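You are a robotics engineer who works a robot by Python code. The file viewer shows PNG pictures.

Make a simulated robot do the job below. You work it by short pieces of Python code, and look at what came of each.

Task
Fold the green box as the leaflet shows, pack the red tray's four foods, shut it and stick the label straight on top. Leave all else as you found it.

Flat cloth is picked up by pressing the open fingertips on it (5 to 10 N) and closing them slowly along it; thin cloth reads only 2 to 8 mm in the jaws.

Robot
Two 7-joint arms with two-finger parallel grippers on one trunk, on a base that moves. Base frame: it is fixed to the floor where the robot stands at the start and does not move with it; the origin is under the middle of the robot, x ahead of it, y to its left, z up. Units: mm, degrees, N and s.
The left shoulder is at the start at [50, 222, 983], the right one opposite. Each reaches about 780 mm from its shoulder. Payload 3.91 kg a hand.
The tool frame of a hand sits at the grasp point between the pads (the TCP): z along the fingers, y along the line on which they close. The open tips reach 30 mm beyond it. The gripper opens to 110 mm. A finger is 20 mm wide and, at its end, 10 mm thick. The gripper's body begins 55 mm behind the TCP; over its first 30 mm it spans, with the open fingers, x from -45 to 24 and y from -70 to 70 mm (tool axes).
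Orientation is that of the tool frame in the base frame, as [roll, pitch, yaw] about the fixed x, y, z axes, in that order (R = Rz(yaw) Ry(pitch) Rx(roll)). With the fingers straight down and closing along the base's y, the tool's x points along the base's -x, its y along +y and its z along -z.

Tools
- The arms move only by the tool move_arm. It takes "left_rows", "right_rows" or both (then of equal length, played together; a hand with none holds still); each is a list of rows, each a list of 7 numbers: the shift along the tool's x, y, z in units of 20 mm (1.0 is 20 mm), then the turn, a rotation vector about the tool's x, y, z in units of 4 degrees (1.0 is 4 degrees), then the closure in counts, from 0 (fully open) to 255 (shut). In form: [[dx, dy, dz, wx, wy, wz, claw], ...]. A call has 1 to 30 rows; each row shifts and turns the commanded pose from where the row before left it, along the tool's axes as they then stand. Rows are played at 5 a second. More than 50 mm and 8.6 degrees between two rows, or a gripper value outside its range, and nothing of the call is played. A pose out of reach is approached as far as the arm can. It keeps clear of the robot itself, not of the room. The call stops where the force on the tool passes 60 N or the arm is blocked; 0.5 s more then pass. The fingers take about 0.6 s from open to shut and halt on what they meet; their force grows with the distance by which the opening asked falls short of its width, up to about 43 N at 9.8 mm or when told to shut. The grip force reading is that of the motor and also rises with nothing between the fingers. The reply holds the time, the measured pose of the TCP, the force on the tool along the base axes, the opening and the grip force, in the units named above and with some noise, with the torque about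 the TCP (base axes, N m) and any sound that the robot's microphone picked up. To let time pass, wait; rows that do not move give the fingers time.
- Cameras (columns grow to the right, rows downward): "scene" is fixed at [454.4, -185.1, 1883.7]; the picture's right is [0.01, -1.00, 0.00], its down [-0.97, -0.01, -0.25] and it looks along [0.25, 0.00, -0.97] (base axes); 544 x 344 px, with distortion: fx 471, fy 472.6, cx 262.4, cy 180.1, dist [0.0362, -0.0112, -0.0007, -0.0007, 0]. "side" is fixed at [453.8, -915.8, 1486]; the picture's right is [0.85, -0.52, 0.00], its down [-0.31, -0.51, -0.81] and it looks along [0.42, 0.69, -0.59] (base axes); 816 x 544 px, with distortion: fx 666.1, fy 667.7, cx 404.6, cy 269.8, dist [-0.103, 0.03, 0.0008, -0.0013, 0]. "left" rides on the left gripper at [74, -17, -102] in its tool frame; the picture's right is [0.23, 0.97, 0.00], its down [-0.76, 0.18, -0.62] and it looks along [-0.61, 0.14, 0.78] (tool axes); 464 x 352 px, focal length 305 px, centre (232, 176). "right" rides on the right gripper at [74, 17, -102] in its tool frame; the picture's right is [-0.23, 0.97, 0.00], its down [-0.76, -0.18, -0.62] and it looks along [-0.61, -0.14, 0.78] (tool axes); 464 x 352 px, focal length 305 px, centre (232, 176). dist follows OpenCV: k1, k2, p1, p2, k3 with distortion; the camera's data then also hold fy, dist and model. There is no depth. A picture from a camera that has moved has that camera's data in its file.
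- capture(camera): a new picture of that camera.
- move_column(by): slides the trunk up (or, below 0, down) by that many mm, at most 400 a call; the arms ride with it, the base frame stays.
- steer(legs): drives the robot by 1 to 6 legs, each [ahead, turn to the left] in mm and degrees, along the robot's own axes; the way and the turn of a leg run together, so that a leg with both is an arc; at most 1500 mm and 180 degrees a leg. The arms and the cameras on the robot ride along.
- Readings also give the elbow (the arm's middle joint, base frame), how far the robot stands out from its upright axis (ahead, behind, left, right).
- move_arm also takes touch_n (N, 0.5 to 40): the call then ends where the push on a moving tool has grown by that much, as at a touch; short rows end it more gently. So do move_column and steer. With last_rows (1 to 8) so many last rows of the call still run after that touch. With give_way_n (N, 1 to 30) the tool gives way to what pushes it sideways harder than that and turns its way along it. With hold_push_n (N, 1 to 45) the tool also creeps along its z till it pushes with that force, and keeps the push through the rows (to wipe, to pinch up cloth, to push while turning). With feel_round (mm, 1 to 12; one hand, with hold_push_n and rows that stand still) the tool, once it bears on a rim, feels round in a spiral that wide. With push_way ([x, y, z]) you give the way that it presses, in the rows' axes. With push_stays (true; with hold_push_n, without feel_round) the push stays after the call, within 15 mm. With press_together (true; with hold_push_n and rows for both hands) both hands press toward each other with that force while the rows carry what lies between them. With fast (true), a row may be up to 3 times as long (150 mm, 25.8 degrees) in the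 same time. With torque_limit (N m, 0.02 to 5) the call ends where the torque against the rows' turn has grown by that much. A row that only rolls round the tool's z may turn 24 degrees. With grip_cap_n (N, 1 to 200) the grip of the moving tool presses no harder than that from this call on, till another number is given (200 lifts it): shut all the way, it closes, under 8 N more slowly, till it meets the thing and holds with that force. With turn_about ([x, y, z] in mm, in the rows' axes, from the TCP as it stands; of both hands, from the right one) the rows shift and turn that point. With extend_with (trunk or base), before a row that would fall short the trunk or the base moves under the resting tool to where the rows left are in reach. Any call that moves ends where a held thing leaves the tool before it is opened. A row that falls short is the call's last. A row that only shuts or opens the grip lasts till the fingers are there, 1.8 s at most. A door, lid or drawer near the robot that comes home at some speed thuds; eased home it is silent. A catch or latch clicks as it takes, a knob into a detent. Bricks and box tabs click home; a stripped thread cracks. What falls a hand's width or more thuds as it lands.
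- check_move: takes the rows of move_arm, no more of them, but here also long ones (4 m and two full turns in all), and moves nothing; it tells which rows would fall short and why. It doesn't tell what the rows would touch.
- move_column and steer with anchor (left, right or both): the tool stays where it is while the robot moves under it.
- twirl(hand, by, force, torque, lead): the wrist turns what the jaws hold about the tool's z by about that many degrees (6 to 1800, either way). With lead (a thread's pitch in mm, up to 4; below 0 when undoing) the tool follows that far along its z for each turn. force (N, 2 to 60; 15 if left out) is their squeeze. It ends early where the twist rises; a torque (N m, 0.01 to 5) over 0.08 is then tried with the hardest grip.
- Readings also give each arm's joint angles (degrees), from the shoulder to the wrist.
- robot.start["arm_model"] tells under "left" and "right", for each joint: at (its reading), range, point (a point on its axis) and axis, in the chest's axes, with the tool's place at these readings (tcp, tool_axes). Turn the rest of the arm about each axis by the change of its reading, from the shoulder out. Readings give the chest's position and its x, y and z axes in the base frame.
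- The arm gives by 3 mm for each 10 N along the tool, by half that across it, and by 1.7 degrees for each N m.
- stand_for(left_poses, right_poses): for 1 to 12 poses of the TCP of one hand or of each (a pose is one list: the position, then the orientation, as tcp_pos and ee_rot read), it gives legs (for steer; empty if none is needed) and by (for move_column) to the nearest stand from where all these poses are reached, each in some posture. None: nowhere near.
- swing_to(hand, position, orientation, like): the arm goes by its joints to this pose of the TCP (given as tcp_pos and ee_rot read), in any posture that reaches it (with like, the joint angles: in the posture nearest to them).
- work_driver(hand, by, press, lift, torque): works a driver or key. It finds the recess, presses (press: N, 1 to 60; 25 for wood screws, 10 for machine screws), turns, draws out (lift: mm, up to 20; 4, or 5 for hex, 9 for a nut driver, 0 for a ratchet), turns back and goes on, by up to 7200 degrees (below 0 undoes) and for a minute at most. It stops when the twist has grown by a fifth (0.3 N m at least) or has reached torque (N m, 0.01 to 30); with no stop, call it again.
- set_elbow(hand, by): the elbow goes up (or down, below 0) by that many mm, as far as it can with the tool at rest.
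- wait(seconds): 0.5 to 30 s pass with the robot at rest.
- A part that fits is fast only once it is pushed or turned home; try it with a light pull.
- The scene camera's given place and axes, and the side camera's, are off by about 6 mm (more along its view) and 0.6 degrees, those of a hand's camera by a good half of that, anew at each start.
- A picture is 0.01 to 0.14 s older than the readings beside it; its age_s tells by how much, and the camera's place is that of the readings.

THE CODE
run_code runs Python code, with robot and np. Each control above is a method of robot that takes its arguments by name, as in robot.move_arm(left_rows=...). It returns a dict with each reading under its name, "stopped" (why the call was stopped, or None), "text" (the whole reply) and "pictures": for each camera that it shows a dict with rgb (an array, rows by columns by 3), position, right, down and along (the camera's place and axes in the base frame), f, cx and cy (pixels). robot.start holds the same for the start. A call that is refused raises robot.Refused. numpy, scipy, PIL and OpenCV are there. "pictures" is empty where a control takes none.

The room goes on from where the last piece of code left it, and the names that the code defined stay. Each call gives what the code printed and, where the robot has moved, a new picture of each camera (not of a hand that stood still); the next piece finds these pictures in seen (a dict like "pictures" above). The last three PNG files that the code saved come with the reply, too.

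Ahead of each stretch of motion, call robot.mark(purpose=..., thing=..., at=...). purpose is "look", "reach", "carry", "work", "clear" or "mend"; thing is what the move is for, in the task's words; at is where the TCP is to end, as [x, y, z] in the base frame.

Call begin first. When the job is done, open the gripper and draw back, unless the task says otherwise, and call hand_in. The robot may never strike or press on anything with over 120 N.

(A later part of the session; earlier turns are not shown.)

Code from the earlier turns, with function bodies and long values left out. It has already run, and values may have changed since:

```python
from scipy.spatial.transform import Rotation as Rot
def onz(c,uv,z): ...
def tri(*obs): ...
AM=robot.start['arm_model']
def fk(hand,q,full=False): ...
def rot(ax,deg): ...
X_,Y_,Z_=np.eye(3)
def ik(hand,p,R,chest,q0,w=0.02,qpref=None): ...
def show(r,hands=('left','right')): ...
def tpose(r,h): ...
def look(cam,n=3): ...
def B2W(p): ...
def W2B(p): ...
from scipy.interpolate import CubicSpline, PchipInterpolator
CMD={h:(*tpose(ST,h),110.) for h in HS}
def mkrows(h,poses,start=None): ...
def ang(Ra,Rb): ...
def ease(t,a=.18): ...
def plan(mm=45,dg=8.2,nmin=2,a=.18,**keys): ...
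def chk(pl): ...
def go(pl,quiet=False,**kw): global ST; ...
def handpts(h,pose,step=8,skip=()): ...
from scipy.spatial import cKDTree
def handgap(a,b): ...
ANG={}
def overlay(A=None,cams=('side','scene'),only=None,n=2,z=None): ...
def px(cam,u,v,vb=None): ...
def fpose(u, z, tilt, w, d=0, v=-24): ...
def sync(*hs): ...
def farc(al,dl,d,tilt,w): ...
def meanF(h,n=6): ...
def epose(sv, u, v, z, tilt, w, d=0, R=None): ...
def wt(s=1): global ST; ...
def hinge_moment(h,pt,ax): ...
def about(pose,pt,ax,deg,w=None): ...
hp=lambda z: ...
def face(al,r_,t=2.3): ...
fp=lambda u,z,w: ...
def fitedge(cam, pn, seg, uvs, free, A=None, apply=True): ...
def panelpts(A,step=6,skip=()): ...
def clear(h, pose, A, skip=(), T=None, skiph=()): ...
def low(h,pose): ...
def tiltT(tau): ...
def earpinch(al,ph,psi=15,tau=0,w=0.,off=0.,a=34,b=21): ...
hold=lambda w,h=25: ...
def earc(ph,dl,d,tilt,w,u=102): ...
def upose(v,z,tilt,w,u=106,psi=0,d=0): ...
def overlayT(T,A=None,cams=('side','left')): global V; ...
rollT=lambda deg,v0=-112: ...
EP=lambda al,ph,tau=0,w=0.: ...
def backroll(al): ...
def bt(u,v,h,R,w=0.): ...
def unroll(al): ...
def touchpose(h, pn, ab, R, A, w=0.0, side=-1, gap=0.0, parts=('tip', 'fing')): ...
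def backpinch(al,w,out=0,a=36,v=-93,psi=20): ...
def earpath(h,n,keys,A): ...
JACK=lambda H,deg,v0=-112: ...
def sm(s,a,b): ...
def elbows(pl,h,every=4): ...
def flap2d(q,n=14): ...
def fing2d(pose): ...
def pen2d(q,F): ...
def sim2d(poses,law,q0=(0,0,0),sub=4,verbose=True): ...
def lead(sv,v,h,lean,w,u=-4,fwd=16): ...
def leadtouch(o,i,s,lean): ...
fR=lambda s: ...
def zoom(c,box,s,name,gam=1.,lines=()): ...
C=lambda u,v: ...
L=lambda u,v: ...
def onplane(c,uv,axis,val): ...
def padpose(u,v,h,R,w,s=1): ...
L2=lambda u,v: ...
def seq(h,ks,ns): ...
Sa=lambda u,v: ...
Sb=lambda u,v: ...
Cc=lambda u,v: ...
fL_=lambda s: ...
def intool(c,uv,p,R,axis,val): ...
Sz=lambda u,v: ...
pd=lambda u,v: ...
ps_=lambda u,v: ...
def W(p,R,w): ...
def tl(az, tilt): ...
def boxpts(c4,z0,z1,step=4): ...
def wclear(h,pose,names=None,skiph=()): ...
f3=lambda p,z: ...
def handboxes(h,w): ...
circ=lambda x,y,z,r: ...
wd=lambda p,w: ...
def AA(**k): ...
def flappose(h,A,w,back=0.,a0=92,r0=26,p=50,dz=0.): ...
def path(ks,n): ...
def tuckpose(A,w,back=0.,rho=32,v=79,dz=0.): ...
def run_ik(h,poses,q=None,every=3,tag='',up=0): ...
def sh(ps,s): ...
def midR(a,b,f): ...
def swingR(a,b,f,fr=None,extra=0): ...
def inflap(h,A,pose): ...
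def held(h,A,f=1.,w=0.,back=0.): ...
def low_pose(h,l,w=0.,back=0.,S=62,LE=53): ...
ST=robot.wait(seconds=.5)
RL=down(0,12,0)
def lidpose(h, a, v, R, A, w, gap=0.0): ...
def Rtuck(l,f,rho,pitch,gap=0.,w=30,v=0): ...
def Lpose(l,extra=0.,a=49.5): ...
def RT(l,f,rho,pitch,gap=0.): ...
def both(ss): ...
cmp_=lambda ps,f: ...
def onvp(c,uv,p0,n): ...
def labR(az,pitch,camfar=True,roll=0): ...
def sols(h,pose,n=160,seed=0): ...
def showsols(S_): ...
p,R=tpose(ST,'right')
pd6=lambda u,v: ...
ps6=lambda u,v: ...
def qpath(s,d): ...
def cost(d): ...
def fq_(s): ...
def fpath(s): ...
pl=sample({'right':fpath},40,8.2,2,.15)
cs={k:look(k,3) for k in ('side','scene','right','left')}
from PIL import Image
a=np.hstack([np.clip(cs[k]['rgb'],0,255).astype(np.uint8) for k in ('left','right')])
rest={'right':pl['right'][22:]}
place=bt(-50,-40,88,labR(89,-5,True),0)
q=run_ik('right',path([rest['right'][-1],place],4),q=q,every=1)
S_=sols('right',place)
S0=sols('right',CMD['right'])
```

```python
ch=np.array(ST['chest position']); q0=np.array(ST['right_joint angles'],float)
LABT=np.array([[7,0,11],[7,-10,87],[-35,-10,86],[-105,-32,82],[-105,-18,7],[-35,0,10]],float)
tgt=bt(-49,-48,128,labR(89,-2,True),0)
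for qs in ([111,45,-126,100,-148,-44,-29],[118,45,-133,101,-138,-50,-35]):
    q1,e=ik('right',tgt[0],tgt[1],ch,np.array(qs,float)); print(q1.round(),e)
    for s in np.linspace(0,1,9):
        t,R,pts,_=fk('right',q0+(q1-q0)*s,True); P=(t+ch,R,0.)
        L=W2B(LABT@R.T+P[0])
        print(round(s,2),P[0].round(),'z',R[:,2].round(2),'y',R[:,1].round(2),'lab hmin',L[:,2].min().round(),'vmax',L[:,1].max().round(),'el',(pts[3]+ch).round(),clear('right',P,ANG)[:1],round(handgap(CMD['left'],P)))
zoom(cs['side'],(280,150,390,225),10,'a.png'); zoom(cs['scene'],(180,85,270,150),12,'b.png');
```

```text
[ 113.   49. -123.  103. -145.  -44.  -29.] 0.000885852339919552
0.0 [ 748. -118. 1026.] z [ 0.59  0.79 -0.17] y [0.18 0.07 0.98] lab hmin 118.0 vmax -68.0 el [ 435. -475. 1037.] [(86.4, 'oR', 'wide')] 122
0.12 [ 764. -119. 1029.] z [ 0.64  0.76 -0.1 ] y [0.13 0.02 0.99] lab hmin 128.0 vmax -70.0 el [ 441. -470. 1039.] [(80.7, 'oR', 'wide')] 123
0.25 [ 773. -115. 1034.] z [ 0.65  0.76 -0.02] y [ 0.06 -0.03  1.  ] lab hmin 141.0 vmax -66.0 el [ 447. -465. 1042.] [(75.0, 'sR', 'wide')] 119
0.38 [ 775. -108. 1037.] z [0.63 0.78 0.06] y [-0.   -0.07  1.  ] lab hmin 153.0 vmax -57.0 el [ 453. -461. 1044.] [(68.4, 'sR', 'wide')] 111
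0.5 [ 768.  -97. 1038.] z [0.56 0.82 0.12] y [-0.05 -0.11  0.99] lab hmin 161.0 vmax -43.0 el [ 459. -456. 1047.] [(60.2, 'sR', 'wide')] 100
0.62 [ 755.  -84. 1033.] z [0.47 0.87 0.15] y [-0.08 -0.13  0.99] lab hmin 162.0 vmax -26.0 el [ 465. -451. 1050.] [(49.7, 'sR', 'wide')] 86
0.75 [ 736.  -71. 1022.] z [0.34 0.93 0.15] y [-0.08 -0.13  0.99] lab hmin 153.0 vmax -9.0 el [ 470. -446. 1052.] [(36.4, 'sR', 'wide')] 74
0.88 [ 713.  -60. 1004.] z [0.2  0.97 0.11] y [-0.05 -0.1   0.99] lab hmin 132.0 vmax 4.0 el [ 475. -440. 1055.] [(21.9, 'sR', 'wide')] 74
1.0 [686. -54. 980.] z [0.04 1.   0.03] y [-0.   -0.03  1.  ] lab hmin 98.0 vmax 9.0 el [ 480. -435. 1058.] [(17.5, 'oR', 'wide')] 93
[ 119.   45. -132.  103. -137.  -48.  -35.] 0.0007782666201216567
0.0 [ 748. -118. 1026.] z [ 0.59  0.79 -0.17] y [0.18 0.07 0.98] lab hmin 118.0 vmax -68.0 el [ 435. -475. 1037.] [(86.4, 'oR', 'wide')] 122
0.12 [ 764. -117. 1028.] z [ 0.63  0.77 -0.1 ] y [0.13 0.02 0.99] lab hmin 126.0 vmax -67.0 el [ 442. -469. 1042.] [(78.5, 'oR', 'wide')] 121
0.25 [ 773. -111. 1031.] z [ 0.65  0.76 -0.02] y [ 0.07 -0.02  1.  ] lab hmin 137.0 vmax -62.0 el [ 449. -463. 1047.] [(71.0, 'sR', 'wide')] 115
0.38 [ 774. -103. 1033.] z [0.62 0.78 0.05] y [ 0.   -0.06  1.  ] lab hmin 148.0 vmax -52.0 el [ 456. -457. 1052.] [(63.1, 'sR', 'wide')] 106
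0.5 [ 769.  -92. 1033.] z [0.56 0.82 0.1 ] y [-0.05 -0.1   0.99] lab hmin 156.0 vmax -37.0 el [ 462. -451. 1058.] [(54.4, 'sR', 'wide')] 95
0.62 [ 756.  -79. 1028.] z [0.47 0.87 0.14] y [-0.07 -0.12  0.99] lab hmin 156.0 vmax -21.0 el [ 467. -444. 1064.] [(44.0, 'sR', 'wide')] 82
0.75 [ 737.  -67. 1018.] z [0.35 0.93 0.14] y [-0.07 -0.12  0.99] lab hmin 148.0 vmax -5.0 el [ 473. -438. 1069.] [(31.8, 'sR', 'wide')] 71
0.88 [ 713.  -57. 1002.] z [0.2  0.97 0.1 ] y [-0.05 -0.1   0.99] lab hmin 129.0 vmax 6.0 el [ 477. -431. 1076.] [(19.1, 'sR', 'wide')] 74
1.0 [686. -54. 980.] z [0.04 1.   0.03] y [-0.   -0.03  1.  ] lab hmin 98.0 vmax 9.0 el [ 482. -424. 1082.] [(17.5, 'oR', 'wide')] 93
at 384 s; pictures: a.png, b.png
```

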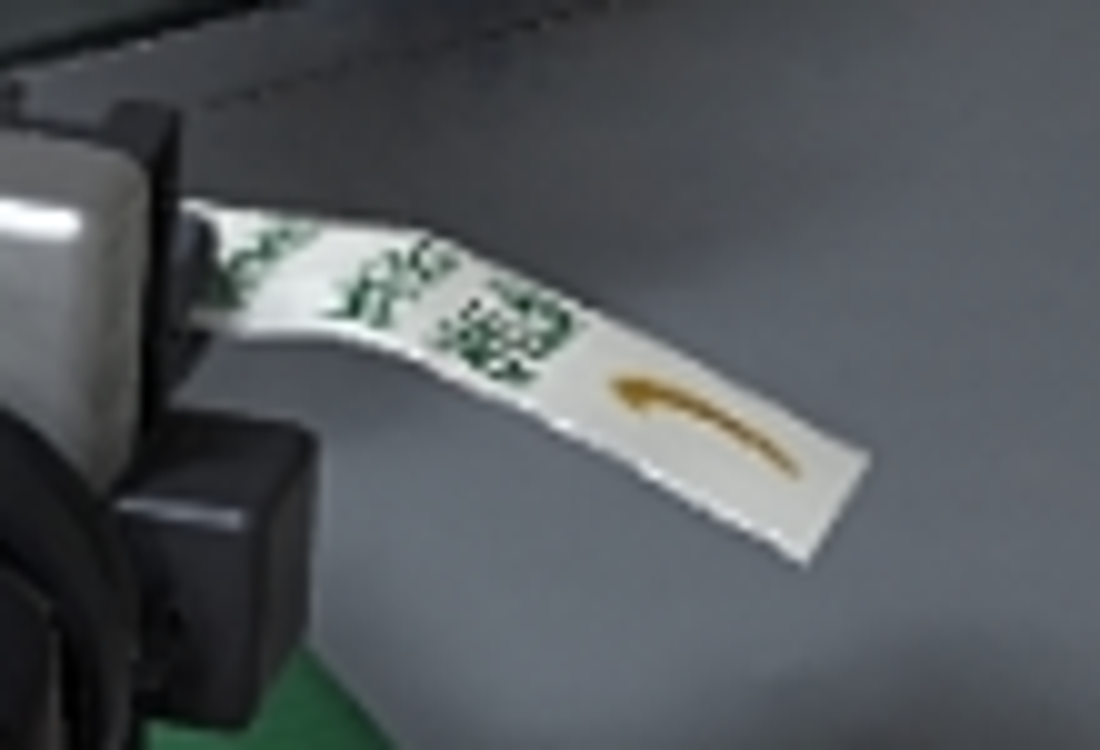

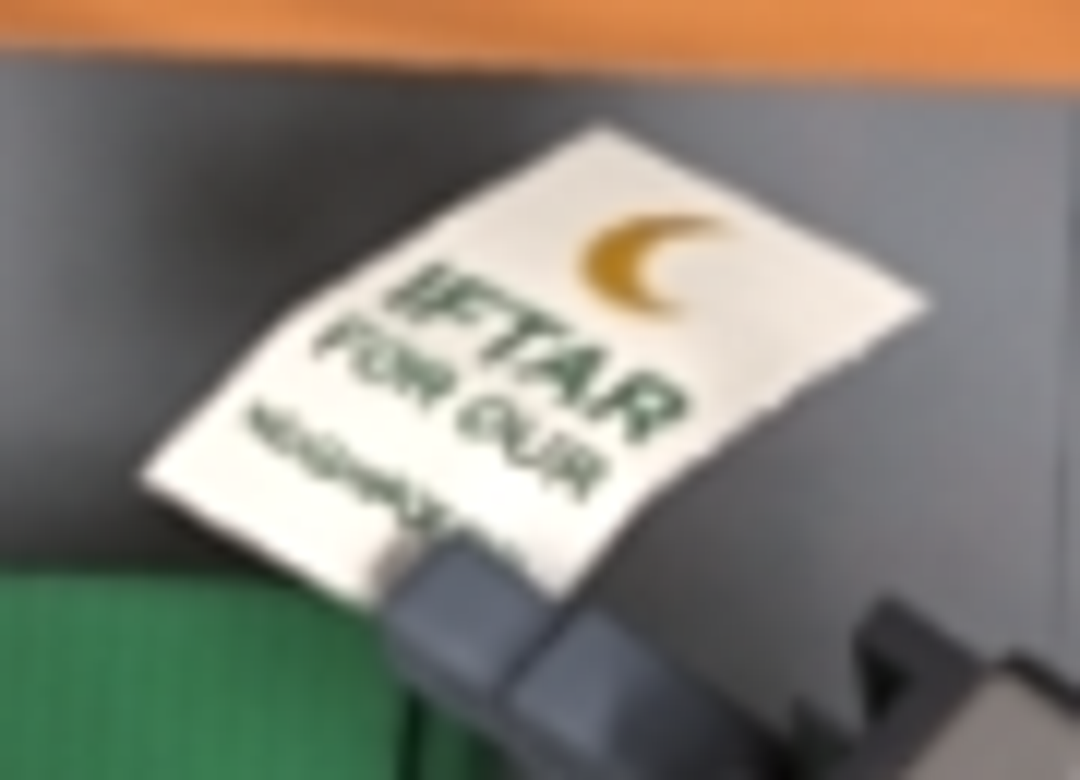

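```python
q1,e=ik('right',tgt[0],tgt[1],ch,np.array([111,45,-126,100,-148,-44,-29.]))
robot.mark(purpose='carry',thing='label',at=[float(v) for v in tgt[0]])
ST=robot.swing_to(hand='right',position=[float(v) for v in tgt[0]],orientation=[float(v) for v in Rot.from_matrix(tgt[1]).as_euler('xyz',degrees=True)],like=[float(v) for v in q1])
show(ST); p,R=tpose(ST,'right'); print(p-tgt[0],ang(R,tgt[1])); print(ST['right_elbow'])
CMD['right']=tgt
cs={k:look(k,4) for k in ('side','scene','right','left')}
zoom(cs['side'],(180,130,360,300),6,'a.png'); zoom(cs['scene'],(90,100,260,220),8,'b.png');
a=np.hstack([np.clip(cs[k]['rgb'],0,255).astype(np.uint8) for k in ('left','right')])
Image.fromarray(a).resize((a.shape[1]*2,a.shape[0]*2),Image.LANCZOS).save('hands.png')
```

```text
Traceback (most recent call last):
  File "code174", line 3, in <module>
    ST=robot.swing_to(hand='right',position=[float(v) for v in tgt[0]],orientation=[float(v) for v in Rot.from_matrix(tgt[1]).as_euler('xyz',degrees=True)],like=[float(v) for v in q1])
Refused: it found no way there; nothing moved
at 384 s; pictures: scene, side
```

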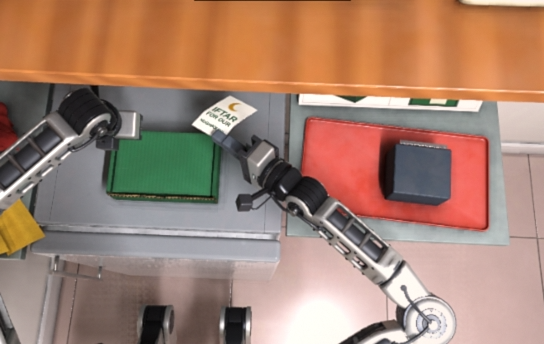

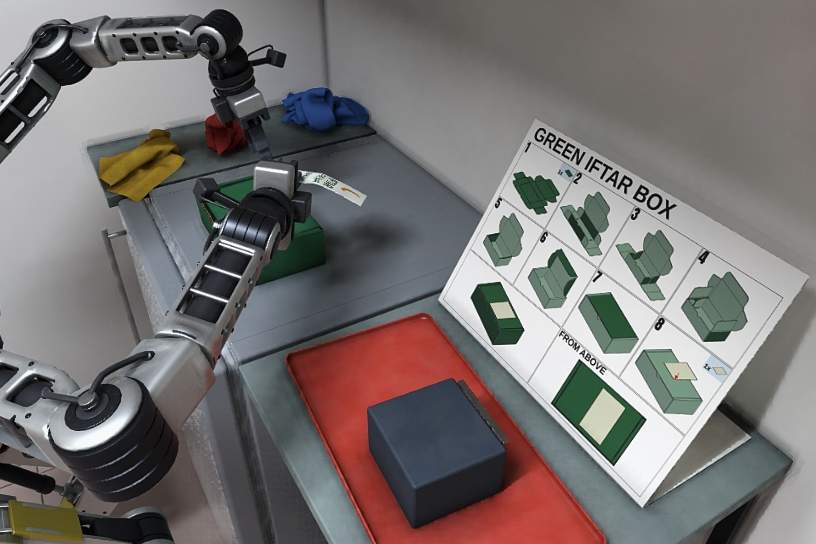

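```python
def simswing(tgt,qs,v=False):
    q1,e=ik('right',tgt[0],tgt[1],ch,np.array(qs,float)); out=[]
    for s in np.linspace(0,1,9):
        t,R,pts,_=fk('right',q0+(q1-q0)*s,True); P=(t+ch,R,0.)
        L=W2B(LABT@R.T+P[0]); out.append([L[:,2].min(),clear('right',P,ANG)[0][0],handgap(CMD['left'],P),wclear('right',P,['leaf','disp'])[0][0]])
    return q1,e,np.array(out).min(0).round()
cands=[bt(-47,-58,145,labR(89,-2,True),0),bt(-42,-66,160,labR(86,0,True),0),bt(-35,-75,175,labR(82,0,True),0),bt(-20,-85,180,labR(76,2,True),0)]
for c in cands:
    print(c[0].round(),*[np.round(x,1) for x in simswing(c,[113,49,-123,103,-145,-44,-29])])
done=False
for c in cands:
    q1,e,m=simswing(c,[113,49,-123,103,-145,-44,-29])
    if e>.5 or m[0]<95 or m[1]<15 or m[2]<40 or m[3]<30: continue
    try:
        robot.mark(purpose='carry',thing='label',at=[float(v) for v in c[0]])
        ST=robot.swing_to(hand='right',position=[float(v) for v in c[0]],orientation=[float(v) for v in Rot.from_matrix(c[1]).as_euler('xyz',degrees=True)],like=[float(v) for v in q1])
        done=True; CMD['right']=c; print('went',c[0].round()); break
    except robot.Refused as ex: print('refused',c[0].round(),ex)
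if done:
    show(ST); p,R=tpose(ST,'right'); print(p-c[0],ang(R,c[1])); print(ST['right_elbow'])
```

```text
[688. -64. 997.] [ 116.2   49.5 -124.1  102.2 -146.3  -45.6  -25.3] 0.0 [115.  31.  77. 164.]
[ 691.  -72. 1013.] [ 121.1   50.9 -125.9  103.6 -147.3  -42.5  -21.5] 0.0 [118.  49.  82. 164.]
[ 696.  -81. 1028.] [ 124.1   52.9 -126.3  105.2 -146.8  -38.7  -20. ] 0.0 [118.  64.  88. 162.]
[ 707.  -90. 1034.] [ 128.    54.  -128.4  106.6 -146.6  -32.8  -18.2] 0.0 [118.  75.  95. 158.]
refused [688. -64. 997.] it found no way there; nothing moved
refused [ 691.  -72. 1013.] it found no way there; nothing moved
refused [ 696.  -81. 1028.] it found no way there; nothing moved
refused [ 707.  -90. 1034.] it found no way there; nothing moved
at 384 s; pictures: scene, side
```

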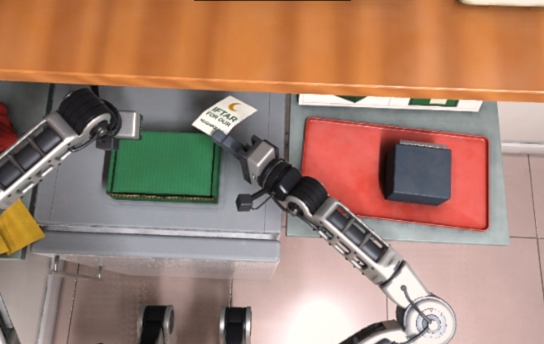

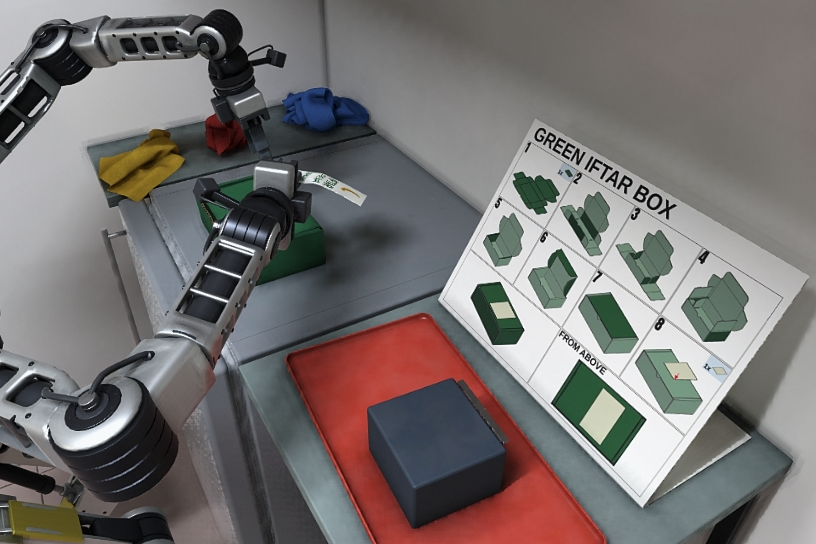

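```python
tgt=bt(-49,-48,128,labR(89,-2,True),0)
def jpath(keys,n):
    K=np.array(keys,float); d=np.r_[0,np.cumsum(np.abs(np.diff(K,axis=0)).max(1))]; f=PchipInterpolator(d/d[-1],K)
    out=[]
    for s in np.linspace(0,1,n+1)[1:]:
        t,R=fk('right',f(s)); out.append((t+ch,R,0.))
    return out,f
q1,e=ik('right',tgt[0],tgt[1],ch,np.array([111,45,-126,100,-148,-44,-29.]))
def test(ps,tag):
    tail=[(ps[-1][0],ps[-1][1]@rot(Z_,a),0.) for a in (-30,-60)]
    r=robot.check_move(right_rows=mkrows('right',ps+tail)); 
    tail2=[(ps[-1][0],ps[-1][1]@rot(Z_,a),0.) for a in (30,60)]
    r2=robot.check_move(right_rows=mkrows('right',ps+tail2)); print(tag,len(ps),'|',r['text'][:300],'|',r2['text'][:300])
test(path([CMD['right'],tgt],10),'direct')
ps,f=jpath([q0,q1],14); test(ps,'jlin')
for q5m in (-70,-85,-100):
    a=q0+(q1-q0)*.25; a[4]=q5m+5; a[5]=0; a[6]=q0[4]+q0[6]-a[4]-3
    b=q0+(q1-q0)*.5; b[4]=q5m-10; b[5]=-18; b[6]=q0[4]+q0[6]-b[4]-6
    ps,f=jpath([q0,a,b,q1],18); test(ps,f'q5 {q5m}')
    print('   ',[ (p[0].round().tolist(),p[1][:,2].round(2).tolist()) for p in ps[2::4]])
```

```text
direct 10 | right hand would fall short: row 12 (row 12: joint 7 at its end (1 is at the shoulder); short by 1.0 mm and 17.0 degrees; another posture of the arm reaches the last pose; with extend_with the robot looks for a place from which the rows are in reach) | every row is in reach
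jlin 14 | right hand would fall short: row 16 (row 16: joint 7 at its end (1 is at the shoulder); short by 2.0 mm and 17.0 degrees; another posture of the arm reaches the last pose; with extend_with the robot looks for a place from which the rows are in reach) | every row is in reach
q5 -70 18 | every row is in reach | every row is in reach
    [([777.0, -115.0, 1033.0], [0.66, 0.75, -0.0]), ([779.0, -106.0, 1053.0], [0.61, 0.76, 0.23]), ([752.0, -84.0, 1049.0], [0.42, 0.86, 0.3]), ([711.0, -62.0, 1018.0], [0.18, 0.96, 0.21])]
q5 -85 18 | every row is in reach | every row is in reach
    [([770.0, -117.0, 1029.0], [0.65, 0.76, -0.07]), ([773.0, -103.0, 1048.0], [0.6, 0.79, 0.16]), ([749.0, -82.0, 1045.0], [0.42, 0.87, 0.24]), ([712.0, -61.0, 1017.0], [0.19, 0.96, 0.18])]
q5 -100 18 | right hand would fall short: row 20 (row 20: joint 7 at its end (1 is at the shoulder); short by 1.0 mm and 17.0 degrees; another posture of the arm reaches the last pose; with extend_with the robot looks for a place from which the rows are in reach) | every row is in reach
    [([762.0, -122.0, 1024.0], [0.64, 0.76, -0.15]), ([774.0, -115.0, 1031.0], [0.65, 0.76, -0.03]), ([758.0, -90.0, 1043.0], [0.5, 0.85, 0.15]), ([720.0, -64.0, 1020.0], [0.25, 0.96, 0.16])]
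at 384 s; pictures: scene, side
```

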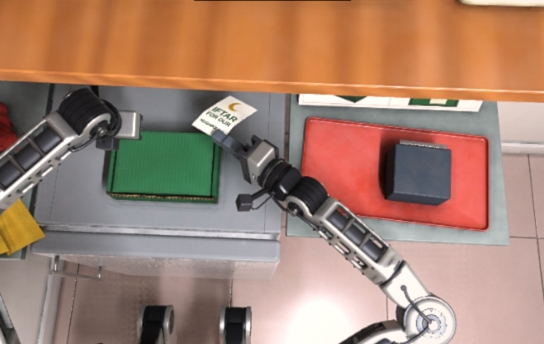

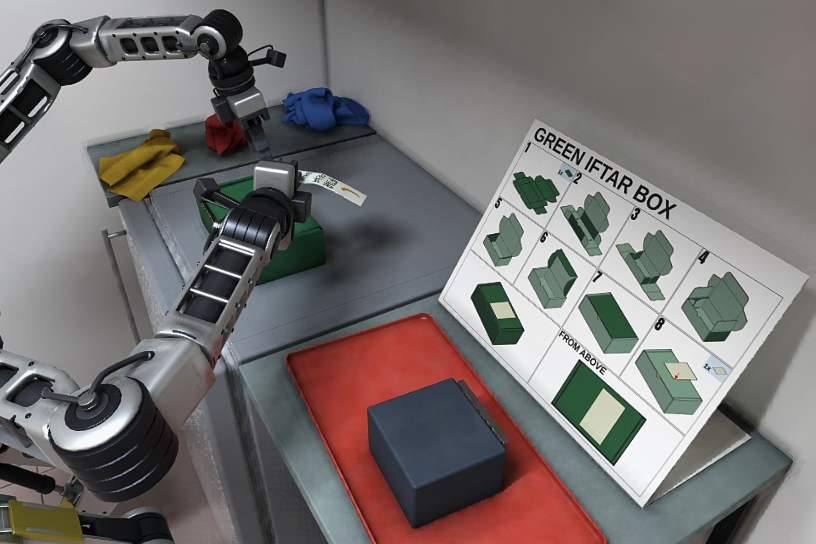

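```python
q5m=-72
a=q0+(q1-q0)*.25; a[4]=q5m+5; a[5]=0; a[6]=q0[4]+q0[6]-a[4]-3
b=q0+(q1-q0)*.5; b[4]=q5m-10; b[5]=-18; b[6]=q0[4]+q0[6]-b[4]-6
_,f=jpath([q0,a,b,q1],18)
dp0=CMD['right'][0]-(fk('right',q0)[0]+ch)
def fp(s):
    t,R=fk('right',f(s)); return (t+ch+dp0*(1-s),R,0.)
ps=[fp(ease(i/18,.18)) for i in range(1,19)]; ps[-1]=tgt
rows=np.array(mkrows('right',ps)); print((np.linalg.norm(rows[:,:3],axis=1)*20).round(),(np.linalg.norm(rows[:,3:6],axis=1)*4).round(1),rows[:,6])
print(min(handgap(CMD['left'],p) for p in ps),min(clear('right',p,ANG)[0][0] for p in ps),min(W2B(LABT@p[1].T+p[0])[:,2].min() for p in ps))
tail=[(ps[-1][0],ps[-1][1]@rot(Z_,a_),0.) for a_ in (-30,-60)]
r=robot.check_move(right_rows=mkrows('right',ps+tail)); print(r['text'])
if 'every row' in r['text'] and (np.linalg.norm(rows[:,3:6],axis=1)*4).max()<8.5:
    robot.mark(purpose='carry',thing='label',at=[float(v) for v in tgt[0]])
    go({'right':ps}); print(ST['right_elbow'])
    cs={k:look(k,4) for k in ('side','scene','right','left')}
    zoom(cs['side'],(180,130,360,300),6,'a.png'); zoom(cs['scene'],(90,100,260,220),8,'b.png');
    a_=np.hstack([np.clip(cs[k]['rgb'],0,255).astype(np.uint8) for k in ('left','right')])
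    Image.fromarray(a_).resize((a_.shape[1]*2,a_.shape[0]*2),Image.LANCZOS).save('hands.png')
```

```text
[ 2.  6. 10. 11. 10.  9.  6.  8. 10. 12. 14. 16. 17. 18. 19. 15.  9.  3.] [0.8 1.9 3.3 4.5 5.2 4.9 3.5 3.5 3.8 4.1 4.4 4.8 5.1 5.3 5.5 4.4 2.7 0.9] [255. 255. 255. 255. 255. 255. 255. 255. 255. 255. 255. 255. 255. 255.
 255. 255. 255. 255.]
71.85469863084718 15.2 97.83426736391903
every row is in reach
  err right [-1.3  0.2  0.6] 0.1
t 387.7 stopped: None
  right [684.5 -53.6 980.2] [8.80e+01 1.00e-01 1.78e+02] F [ 0.1 -0.2  0. ] M [0.05 0.   0.02] w 0.0 g 34.0 q [ 115.   48. -125.  103. -144.  -45.  -30.]
  chest [233.3, -0.7, 985.9] ["right joints allow a turn about the tool's z of: [210.0, -150.0]", 'stops so far: 1']
[478.6, -432.6, 1059.3]
at 388 s; pictures: scene, right, side, a.png, b.png, hands.png
```

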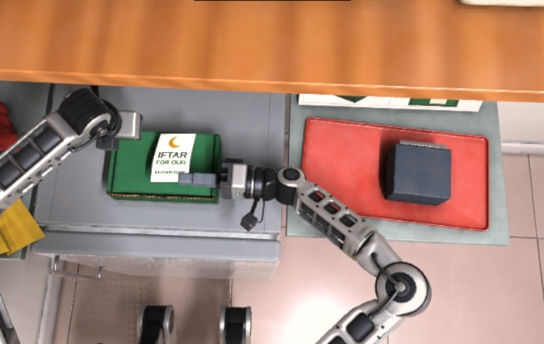

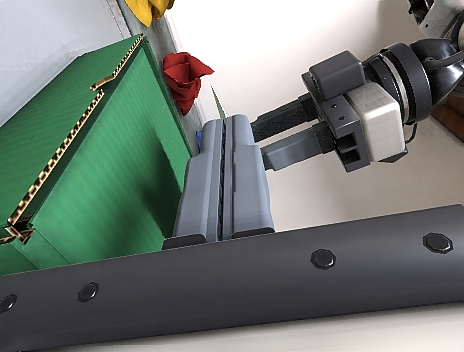

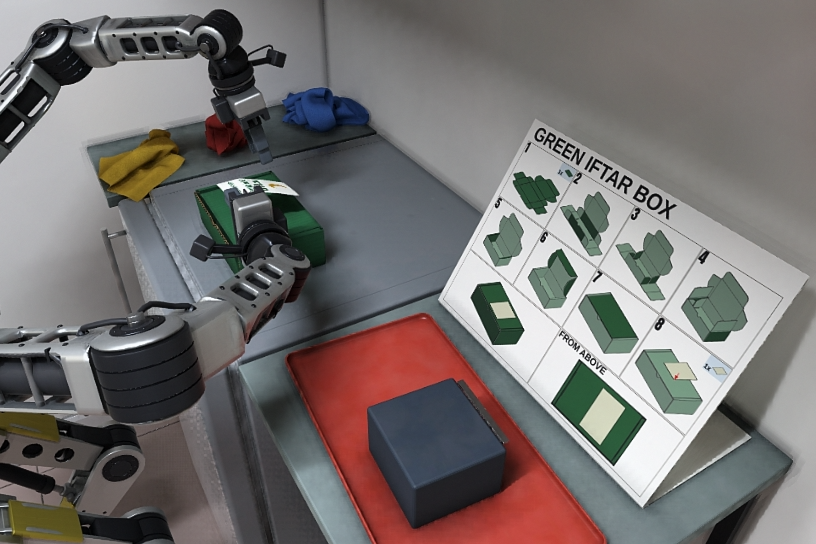

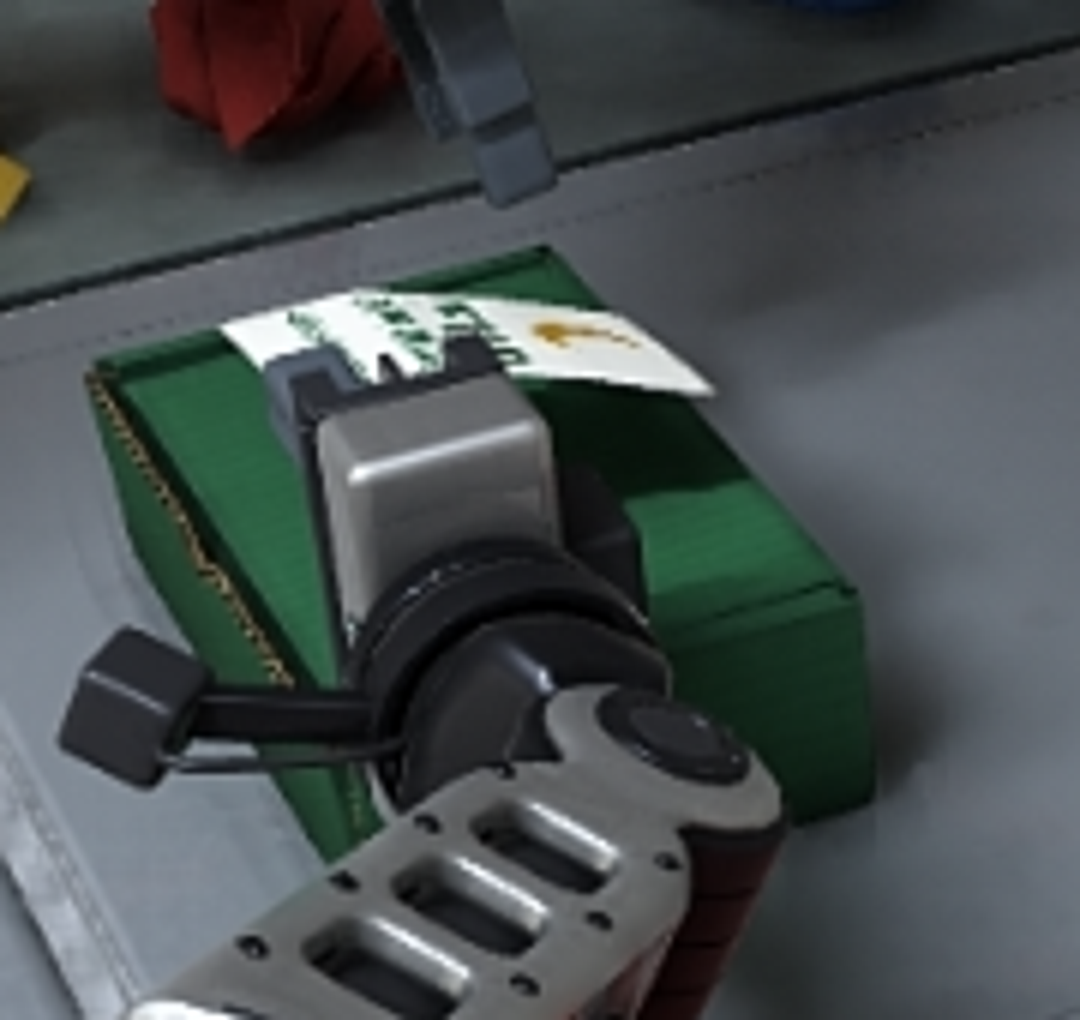

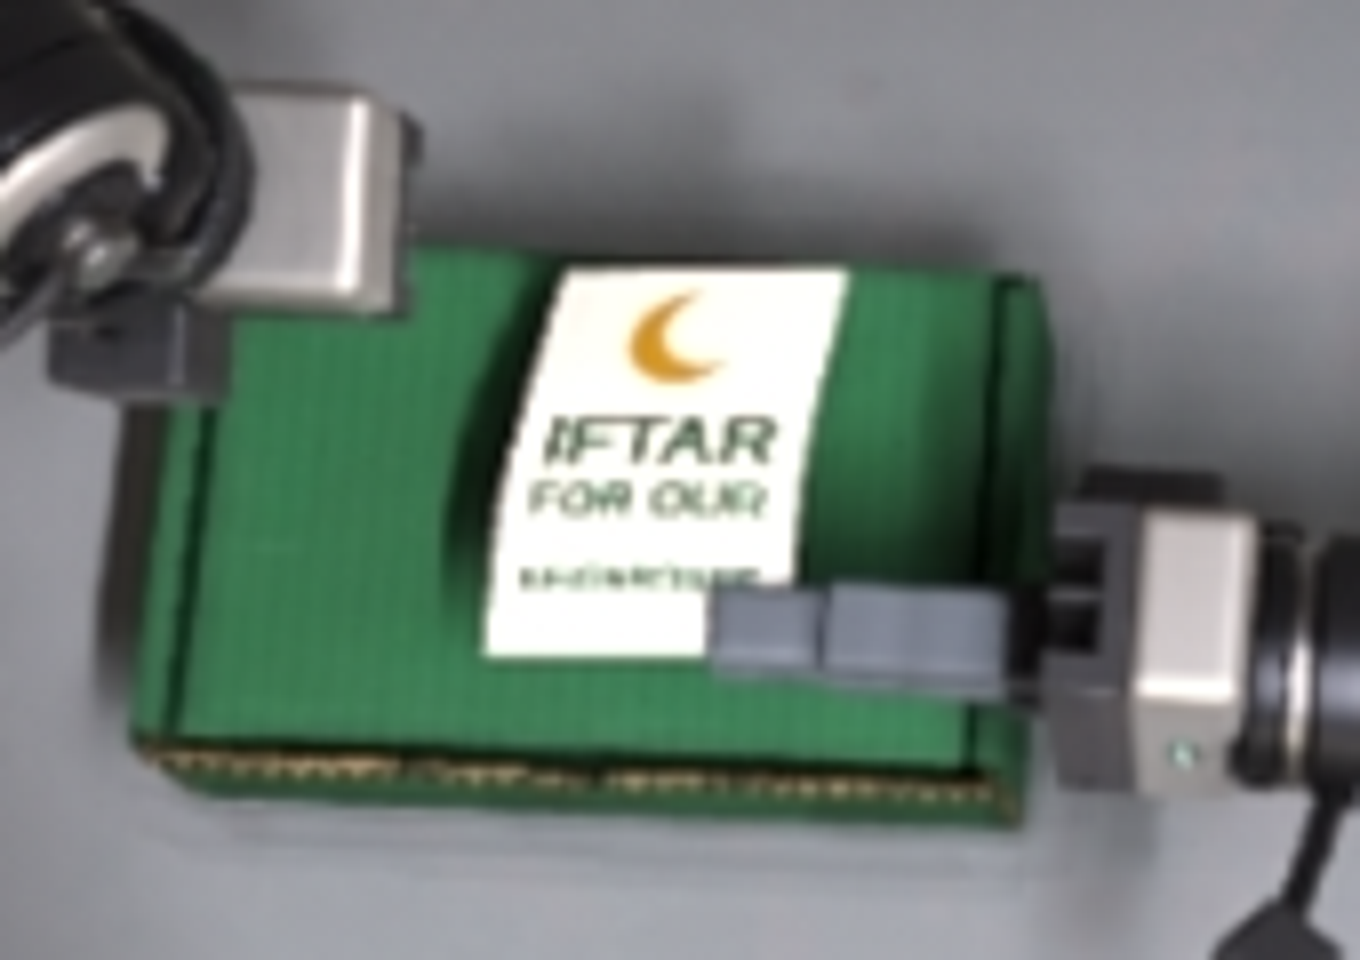

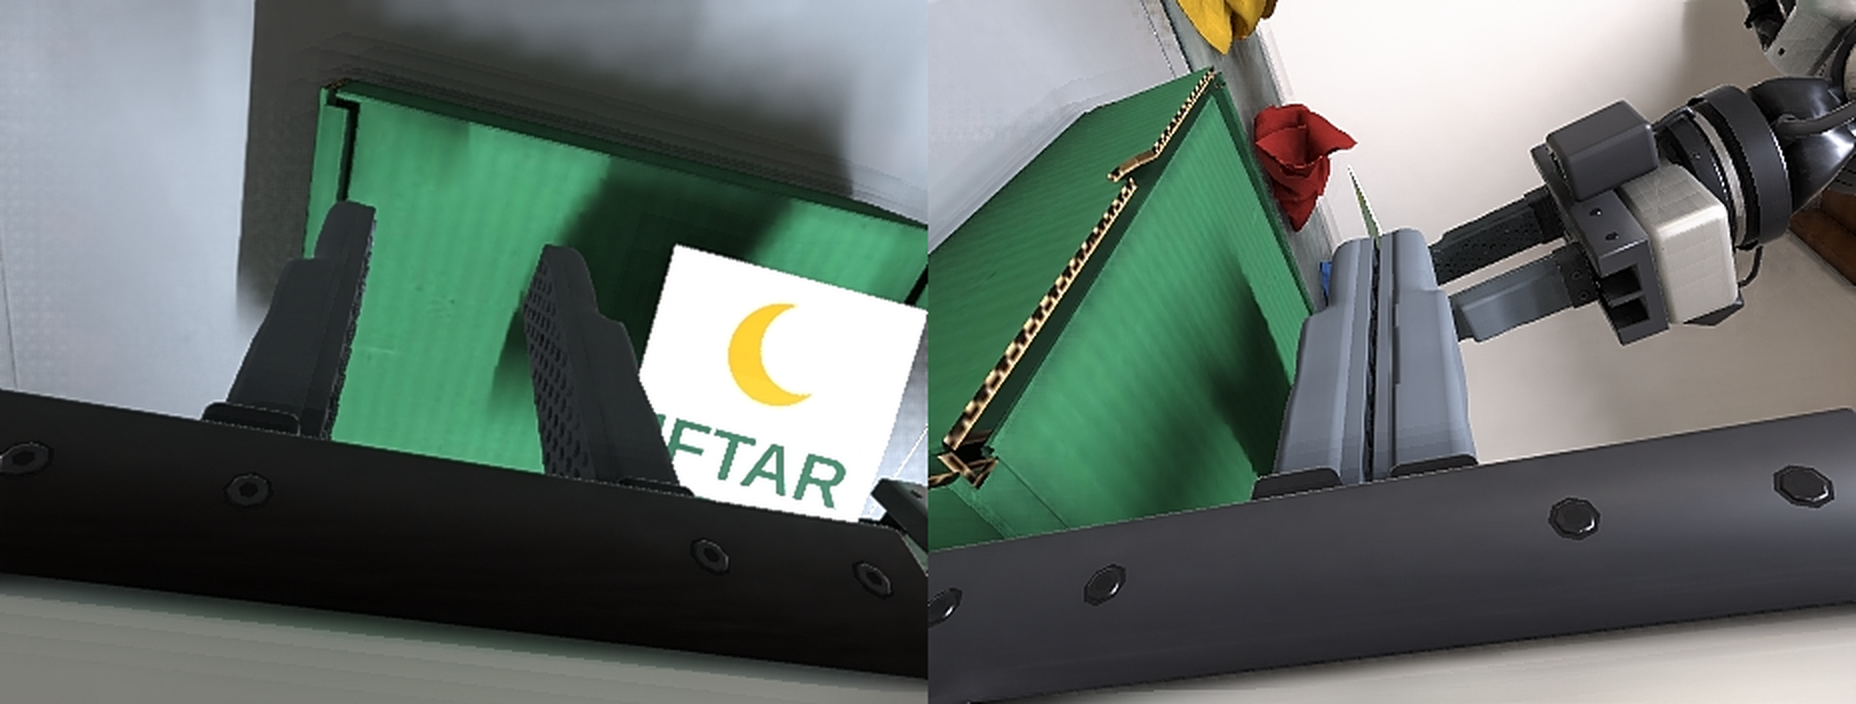

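```python
def zp(x,y,o,s): return (o[0]+(x+.5)/s-.5,o[1]+(y+.5)/s-.5)
sd=lambda x,y:(cs['side'],zp(x,y,(180,130),6)); sc=lambda x,y:(cs['scene'],zp(x,y,(90,100),8))
lf=lambda x,y:(cs['left'],zp(x,y,(0,0),2)); rt=lambda x,y:(cs['right'],zp(x-928,y,(0,0),2))
pR,RR=tpose(ST,'right')
for n,ob in dict(FL=[sd(617,312),sc(568,267),lf(676,245)],FR=[sd(718,396),sc(850,268),lf(927,311)],TL=[sd(218,328),sc(483,657),rt(1350,166)],BL=[sd(358,288),sc(497,500)]).items():
    X,e=tri(*ob); print(n,'box',W2B(X).round(1),'tool',((X-pR)@RR).round(1),np.round(e,1))
    X,e=tri(*ob[:2]); print('    side+scene',W2B(X).round(1),np.round(e,1))
# box corners in the same cameras
for n,ob in dict(backleft=[sd(545,247),lf(336,84)],backright=[sd(852,590),sc(1035,277)],frontleft=[sd(88,368),sc(135,745),rt(1212,68)],frontright=[sc(1005,785),rt(945,445)]).items():
    X,e=tri(*ob); print(n,W2B(X).round(1),np.round(e,1))
# lid outline on the lid plane from the scene camera
zl=B2W([0,0,65.5])[2]
for n,p_ in dict(lidFL=(180,738),lidFR=(965,768),lidBR=(992,272),backL=(430,247),lidL=(215,400)).items(): print(n,W2B(onz(*sc(*p_),zl)).round(1))
for n,p_ in dict(lidBL=(360,100),lidB2=(860,212),lidL=(350,195),lidR=(793,510),lidR2=(915,290)).items(): print('left',n,W2B(onz(*lf(*p_),zl)).round(1))
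zoom(cs['left'],(300,90,464,280),5,'a.png');zoom(cs['side'],(205,165,310,215),12,'b.png');
```

```text
FL box [53.4  5.6 97.4] tool [-102.8  -33.3   84. ] [1.7 1.3 0.4]
    side+scene [53.1  5.5 97.7] [1.5 1.5]
FR box [ 52.8 -69.4 107.8] tool [-103.4  -20.4    9.5] [1.2 1.2 0.2]
    side+scene [ 52.6 -69.6 108.1] [1.2 1.2]
TL box [-56.5  12.5 118.8] tool [  7.2 -11.9  89.9] [1.  0.7 1. ]
    side+scene [-56.6  11.6 120.4] [0. 0.]
BL box [-16.9  11.9 121.4] tool [-32.4  -9.5  90. ] [0.7 0.7]
    side+scene [-16.9  11.9 121.4] [0.7 0.7]
backleft [ 69.  109.4  65.7] [2.9 2.9]
backright [  67.5 -113.4   67. ] [0.8 0.8]
frontleft [-72.6 115.3  60.7] [2.  3.3 3. ]
frontright [ -74.8 -112.    63.3] [4.1 4.1]
lidFL [-68.1 101.6  65.5]
lidFR [ -67.6 -103.5   65.5]
lidBR [  69.8 -101.6   65.5]
backL [70.2 50.6 65.5]
lidL [ 24.4 103.2  65.5]
left lidBL [ 69.  100.9  65.5]
left lidB2 [ 70.9 -67.1  65.5]
left lidL [40.6 99.9 65.5]
left lidR [ -53.7 -105.3   65.5]
left lidR2 [  49.5 -101.9   65.5]
at 388 s; pictures: a.png, b.png
```

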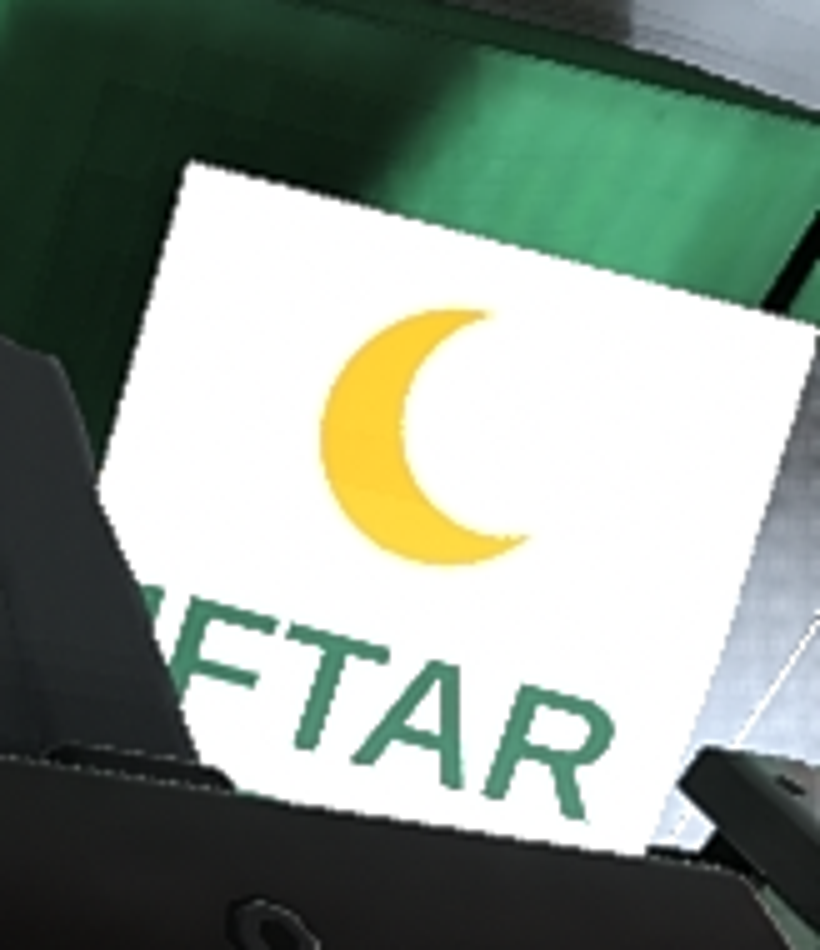

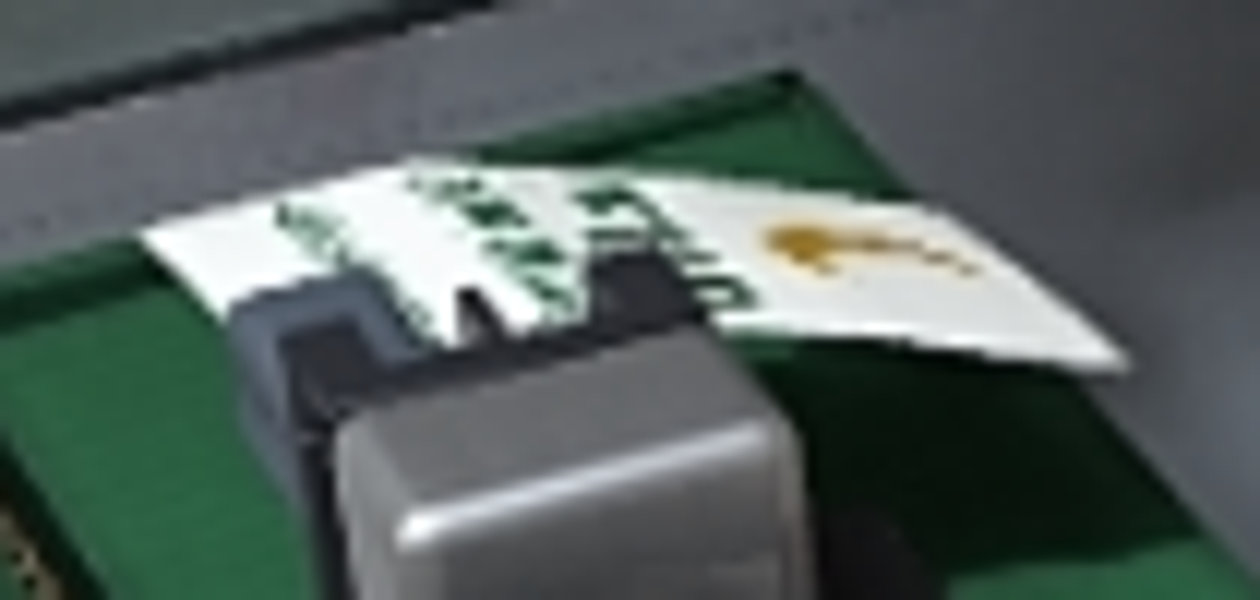

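```python
Rp=labR(90.2,-1.5,True)
A=AA(B=90,lid=90)
k1=bt(-43.5,-40,103,Rp,0); k2=bt(-43.5,-40,88.5,Rp,0)
l1=bt(63,-20,100,RL,40); l2=bt(63,-20,88,RL,40)
print(clear('right',k2,A),low('right',k2),handgap(l2,k2),clear('left',l2,A))
pl1=plan(left=[bt(56,15,116,RL,40),l1],right=[k1],mm=22)
print(len(pl1['left']),[round(handgap(a,b)) for a,b in zip(pl1['left'],pl1['right'])])
# left fingertips against the label on the way
def labcloud(P):
    T=np.array([[7,0,12],[7,-12,88],[-33,-10,88],[-33,1,12]],float); Bd=np.array([[-33,1,12],[-33,-10,88],[-103,-33,84],[-103,-20,9.5]],float); o=[]
    for Q in (T,Bd):
        for s in np.linspace(0,1,15):
            for t in np.linspace(0,1,15): o.append((Q[0]*(1-t)+Q[1]*t)*(1-s)+(Q[3]*(1-t)+Q[2]*t)*s)
    return np.array(o)@P[1].T+P[0]
print([round(cKDTree(labcloud(b)).query(np.vstack(list(handpts('left',a,4).values())))[0].min()) for a,b in zip(pl1['left'],pl1['right'])])
chk(pl1); run_ik('right',[k1,k2],every=1); run_ik('left',[l1,l2],every=1);
```

```text
[(0.8, 'sR', 'fing'), (2.2, 'oR', 'fing'), (2.4, 'iR', 'fing')] (26.7, 'wide') 64.30083215996684 [(18.7, 'lid', 'tip'), (23.0, 'B', 'tip'), (55.1, 'fR', 'tip')]
6 [90, 83, 80, 80, 70, 63]
[27, 20, 22, 23, 18, 14]
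6 rows: every row is in reach
 right 0 el [ 495. -423. 1052.] wr [ 689. -236.  950.] [ 110.   45. -125.  100. -144.  -46.  -32.] 0.0
 right 1 el [ 498. -422. 1045.] wr [ 689. -236.  935.] [ 108.   45. -125.   99. -144.  -47.  -34.] 0.0
 left 0 el [ 545.  198. 1127.] wr [ 754.    3. 1168.] [ 120.   -1. -109.   49.  -64.   87.   45.] 0.0
 left 1 el [ 547.  202. 1124.] wr [ 754.    3. 1156.] [ 119.   -0. -110.   51.  -64.   86.   46.] 0.0
at 388 s; pictures: scene, side
```

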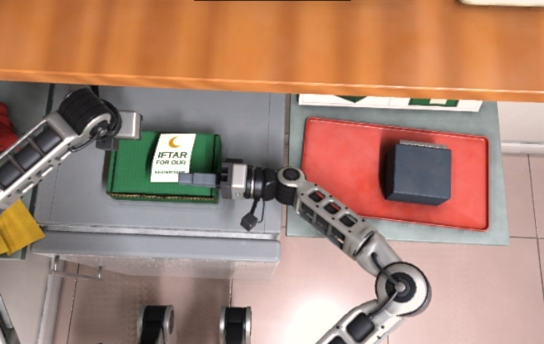

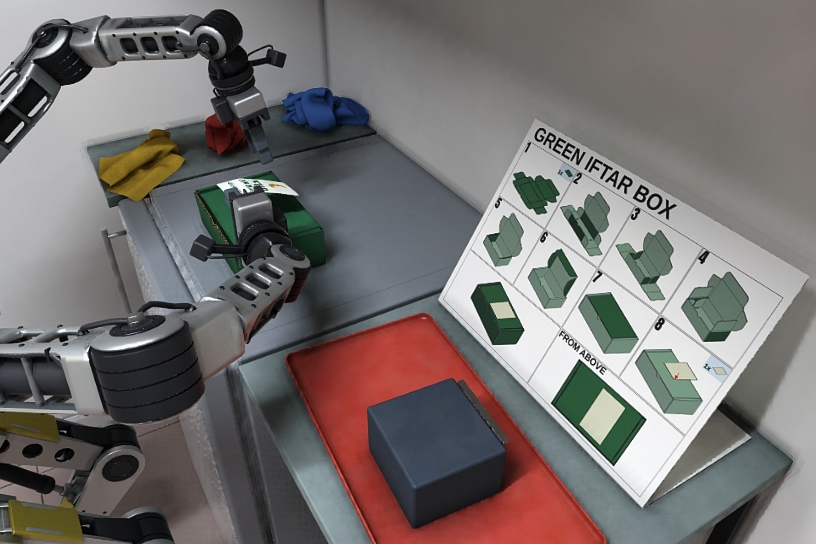

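```python
robot.mark(purpose='carry',thing='label',at=[float(v) for v in k1[0]])
go(plan(left=[bt(56,15,116,RL,40),l1],right=[k1],mm=18))
def pics(n=4):
    global cs
    cs={k:look(k,n) for k in ('side','scene','right','left')}
    T=[B2W([[58.5,18,65.5],[58.5,-58,65.5],[-56.5,-58,65.5],[-56.5,18,65.5],[58.5,18,65.5]])]
    zoom(cs['side'],(180,130,360,300),6,'a.png',1.,T); zoom(cs['scene'],(90,100,260,220),8,'b.png',1.,T)
    a_=np.hstack([zoom(cs[k],None,2,None,1.,T) for k in ('left','right')]); Image.fromarray(a_).save('hands.png')
pics()
```

```text
err left [-0.6 -0.9  1.5] 0.2
  err right [-1.6  0.4  1.3] 0.1
t 389.4 stopped: None
  left [792.5   1.3 983.4] [179.9 -12.1  -1.1] F [ 0.1  0.7 -0.2] M [0.01 0.01 0.01] w 39.8 g 0.2 q [ 120.   -1. -109.   49.  -64.   88.   45.]
  right [690.5 -45.5 956.1] [8.840e+01 1.000e-01 1.791e+02] F [-0.2  0.3  0. ] M [ 0.   -0.02  0.04] w 0.0 g 34.1 q [ 111.   46. -125.  100. -144.  -46.  -32.]
  chest [233.3, -0.7, 985.9] ["left joints allow a turn about the tool's z of: [220.0, -130.0]", "right joints allow a turn about the tool's z of: [210.0, -150.0]", 'stops so far: 1']
at 389 s; pictures: scene, right, left, side, a.png, b.png, hands.png
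```

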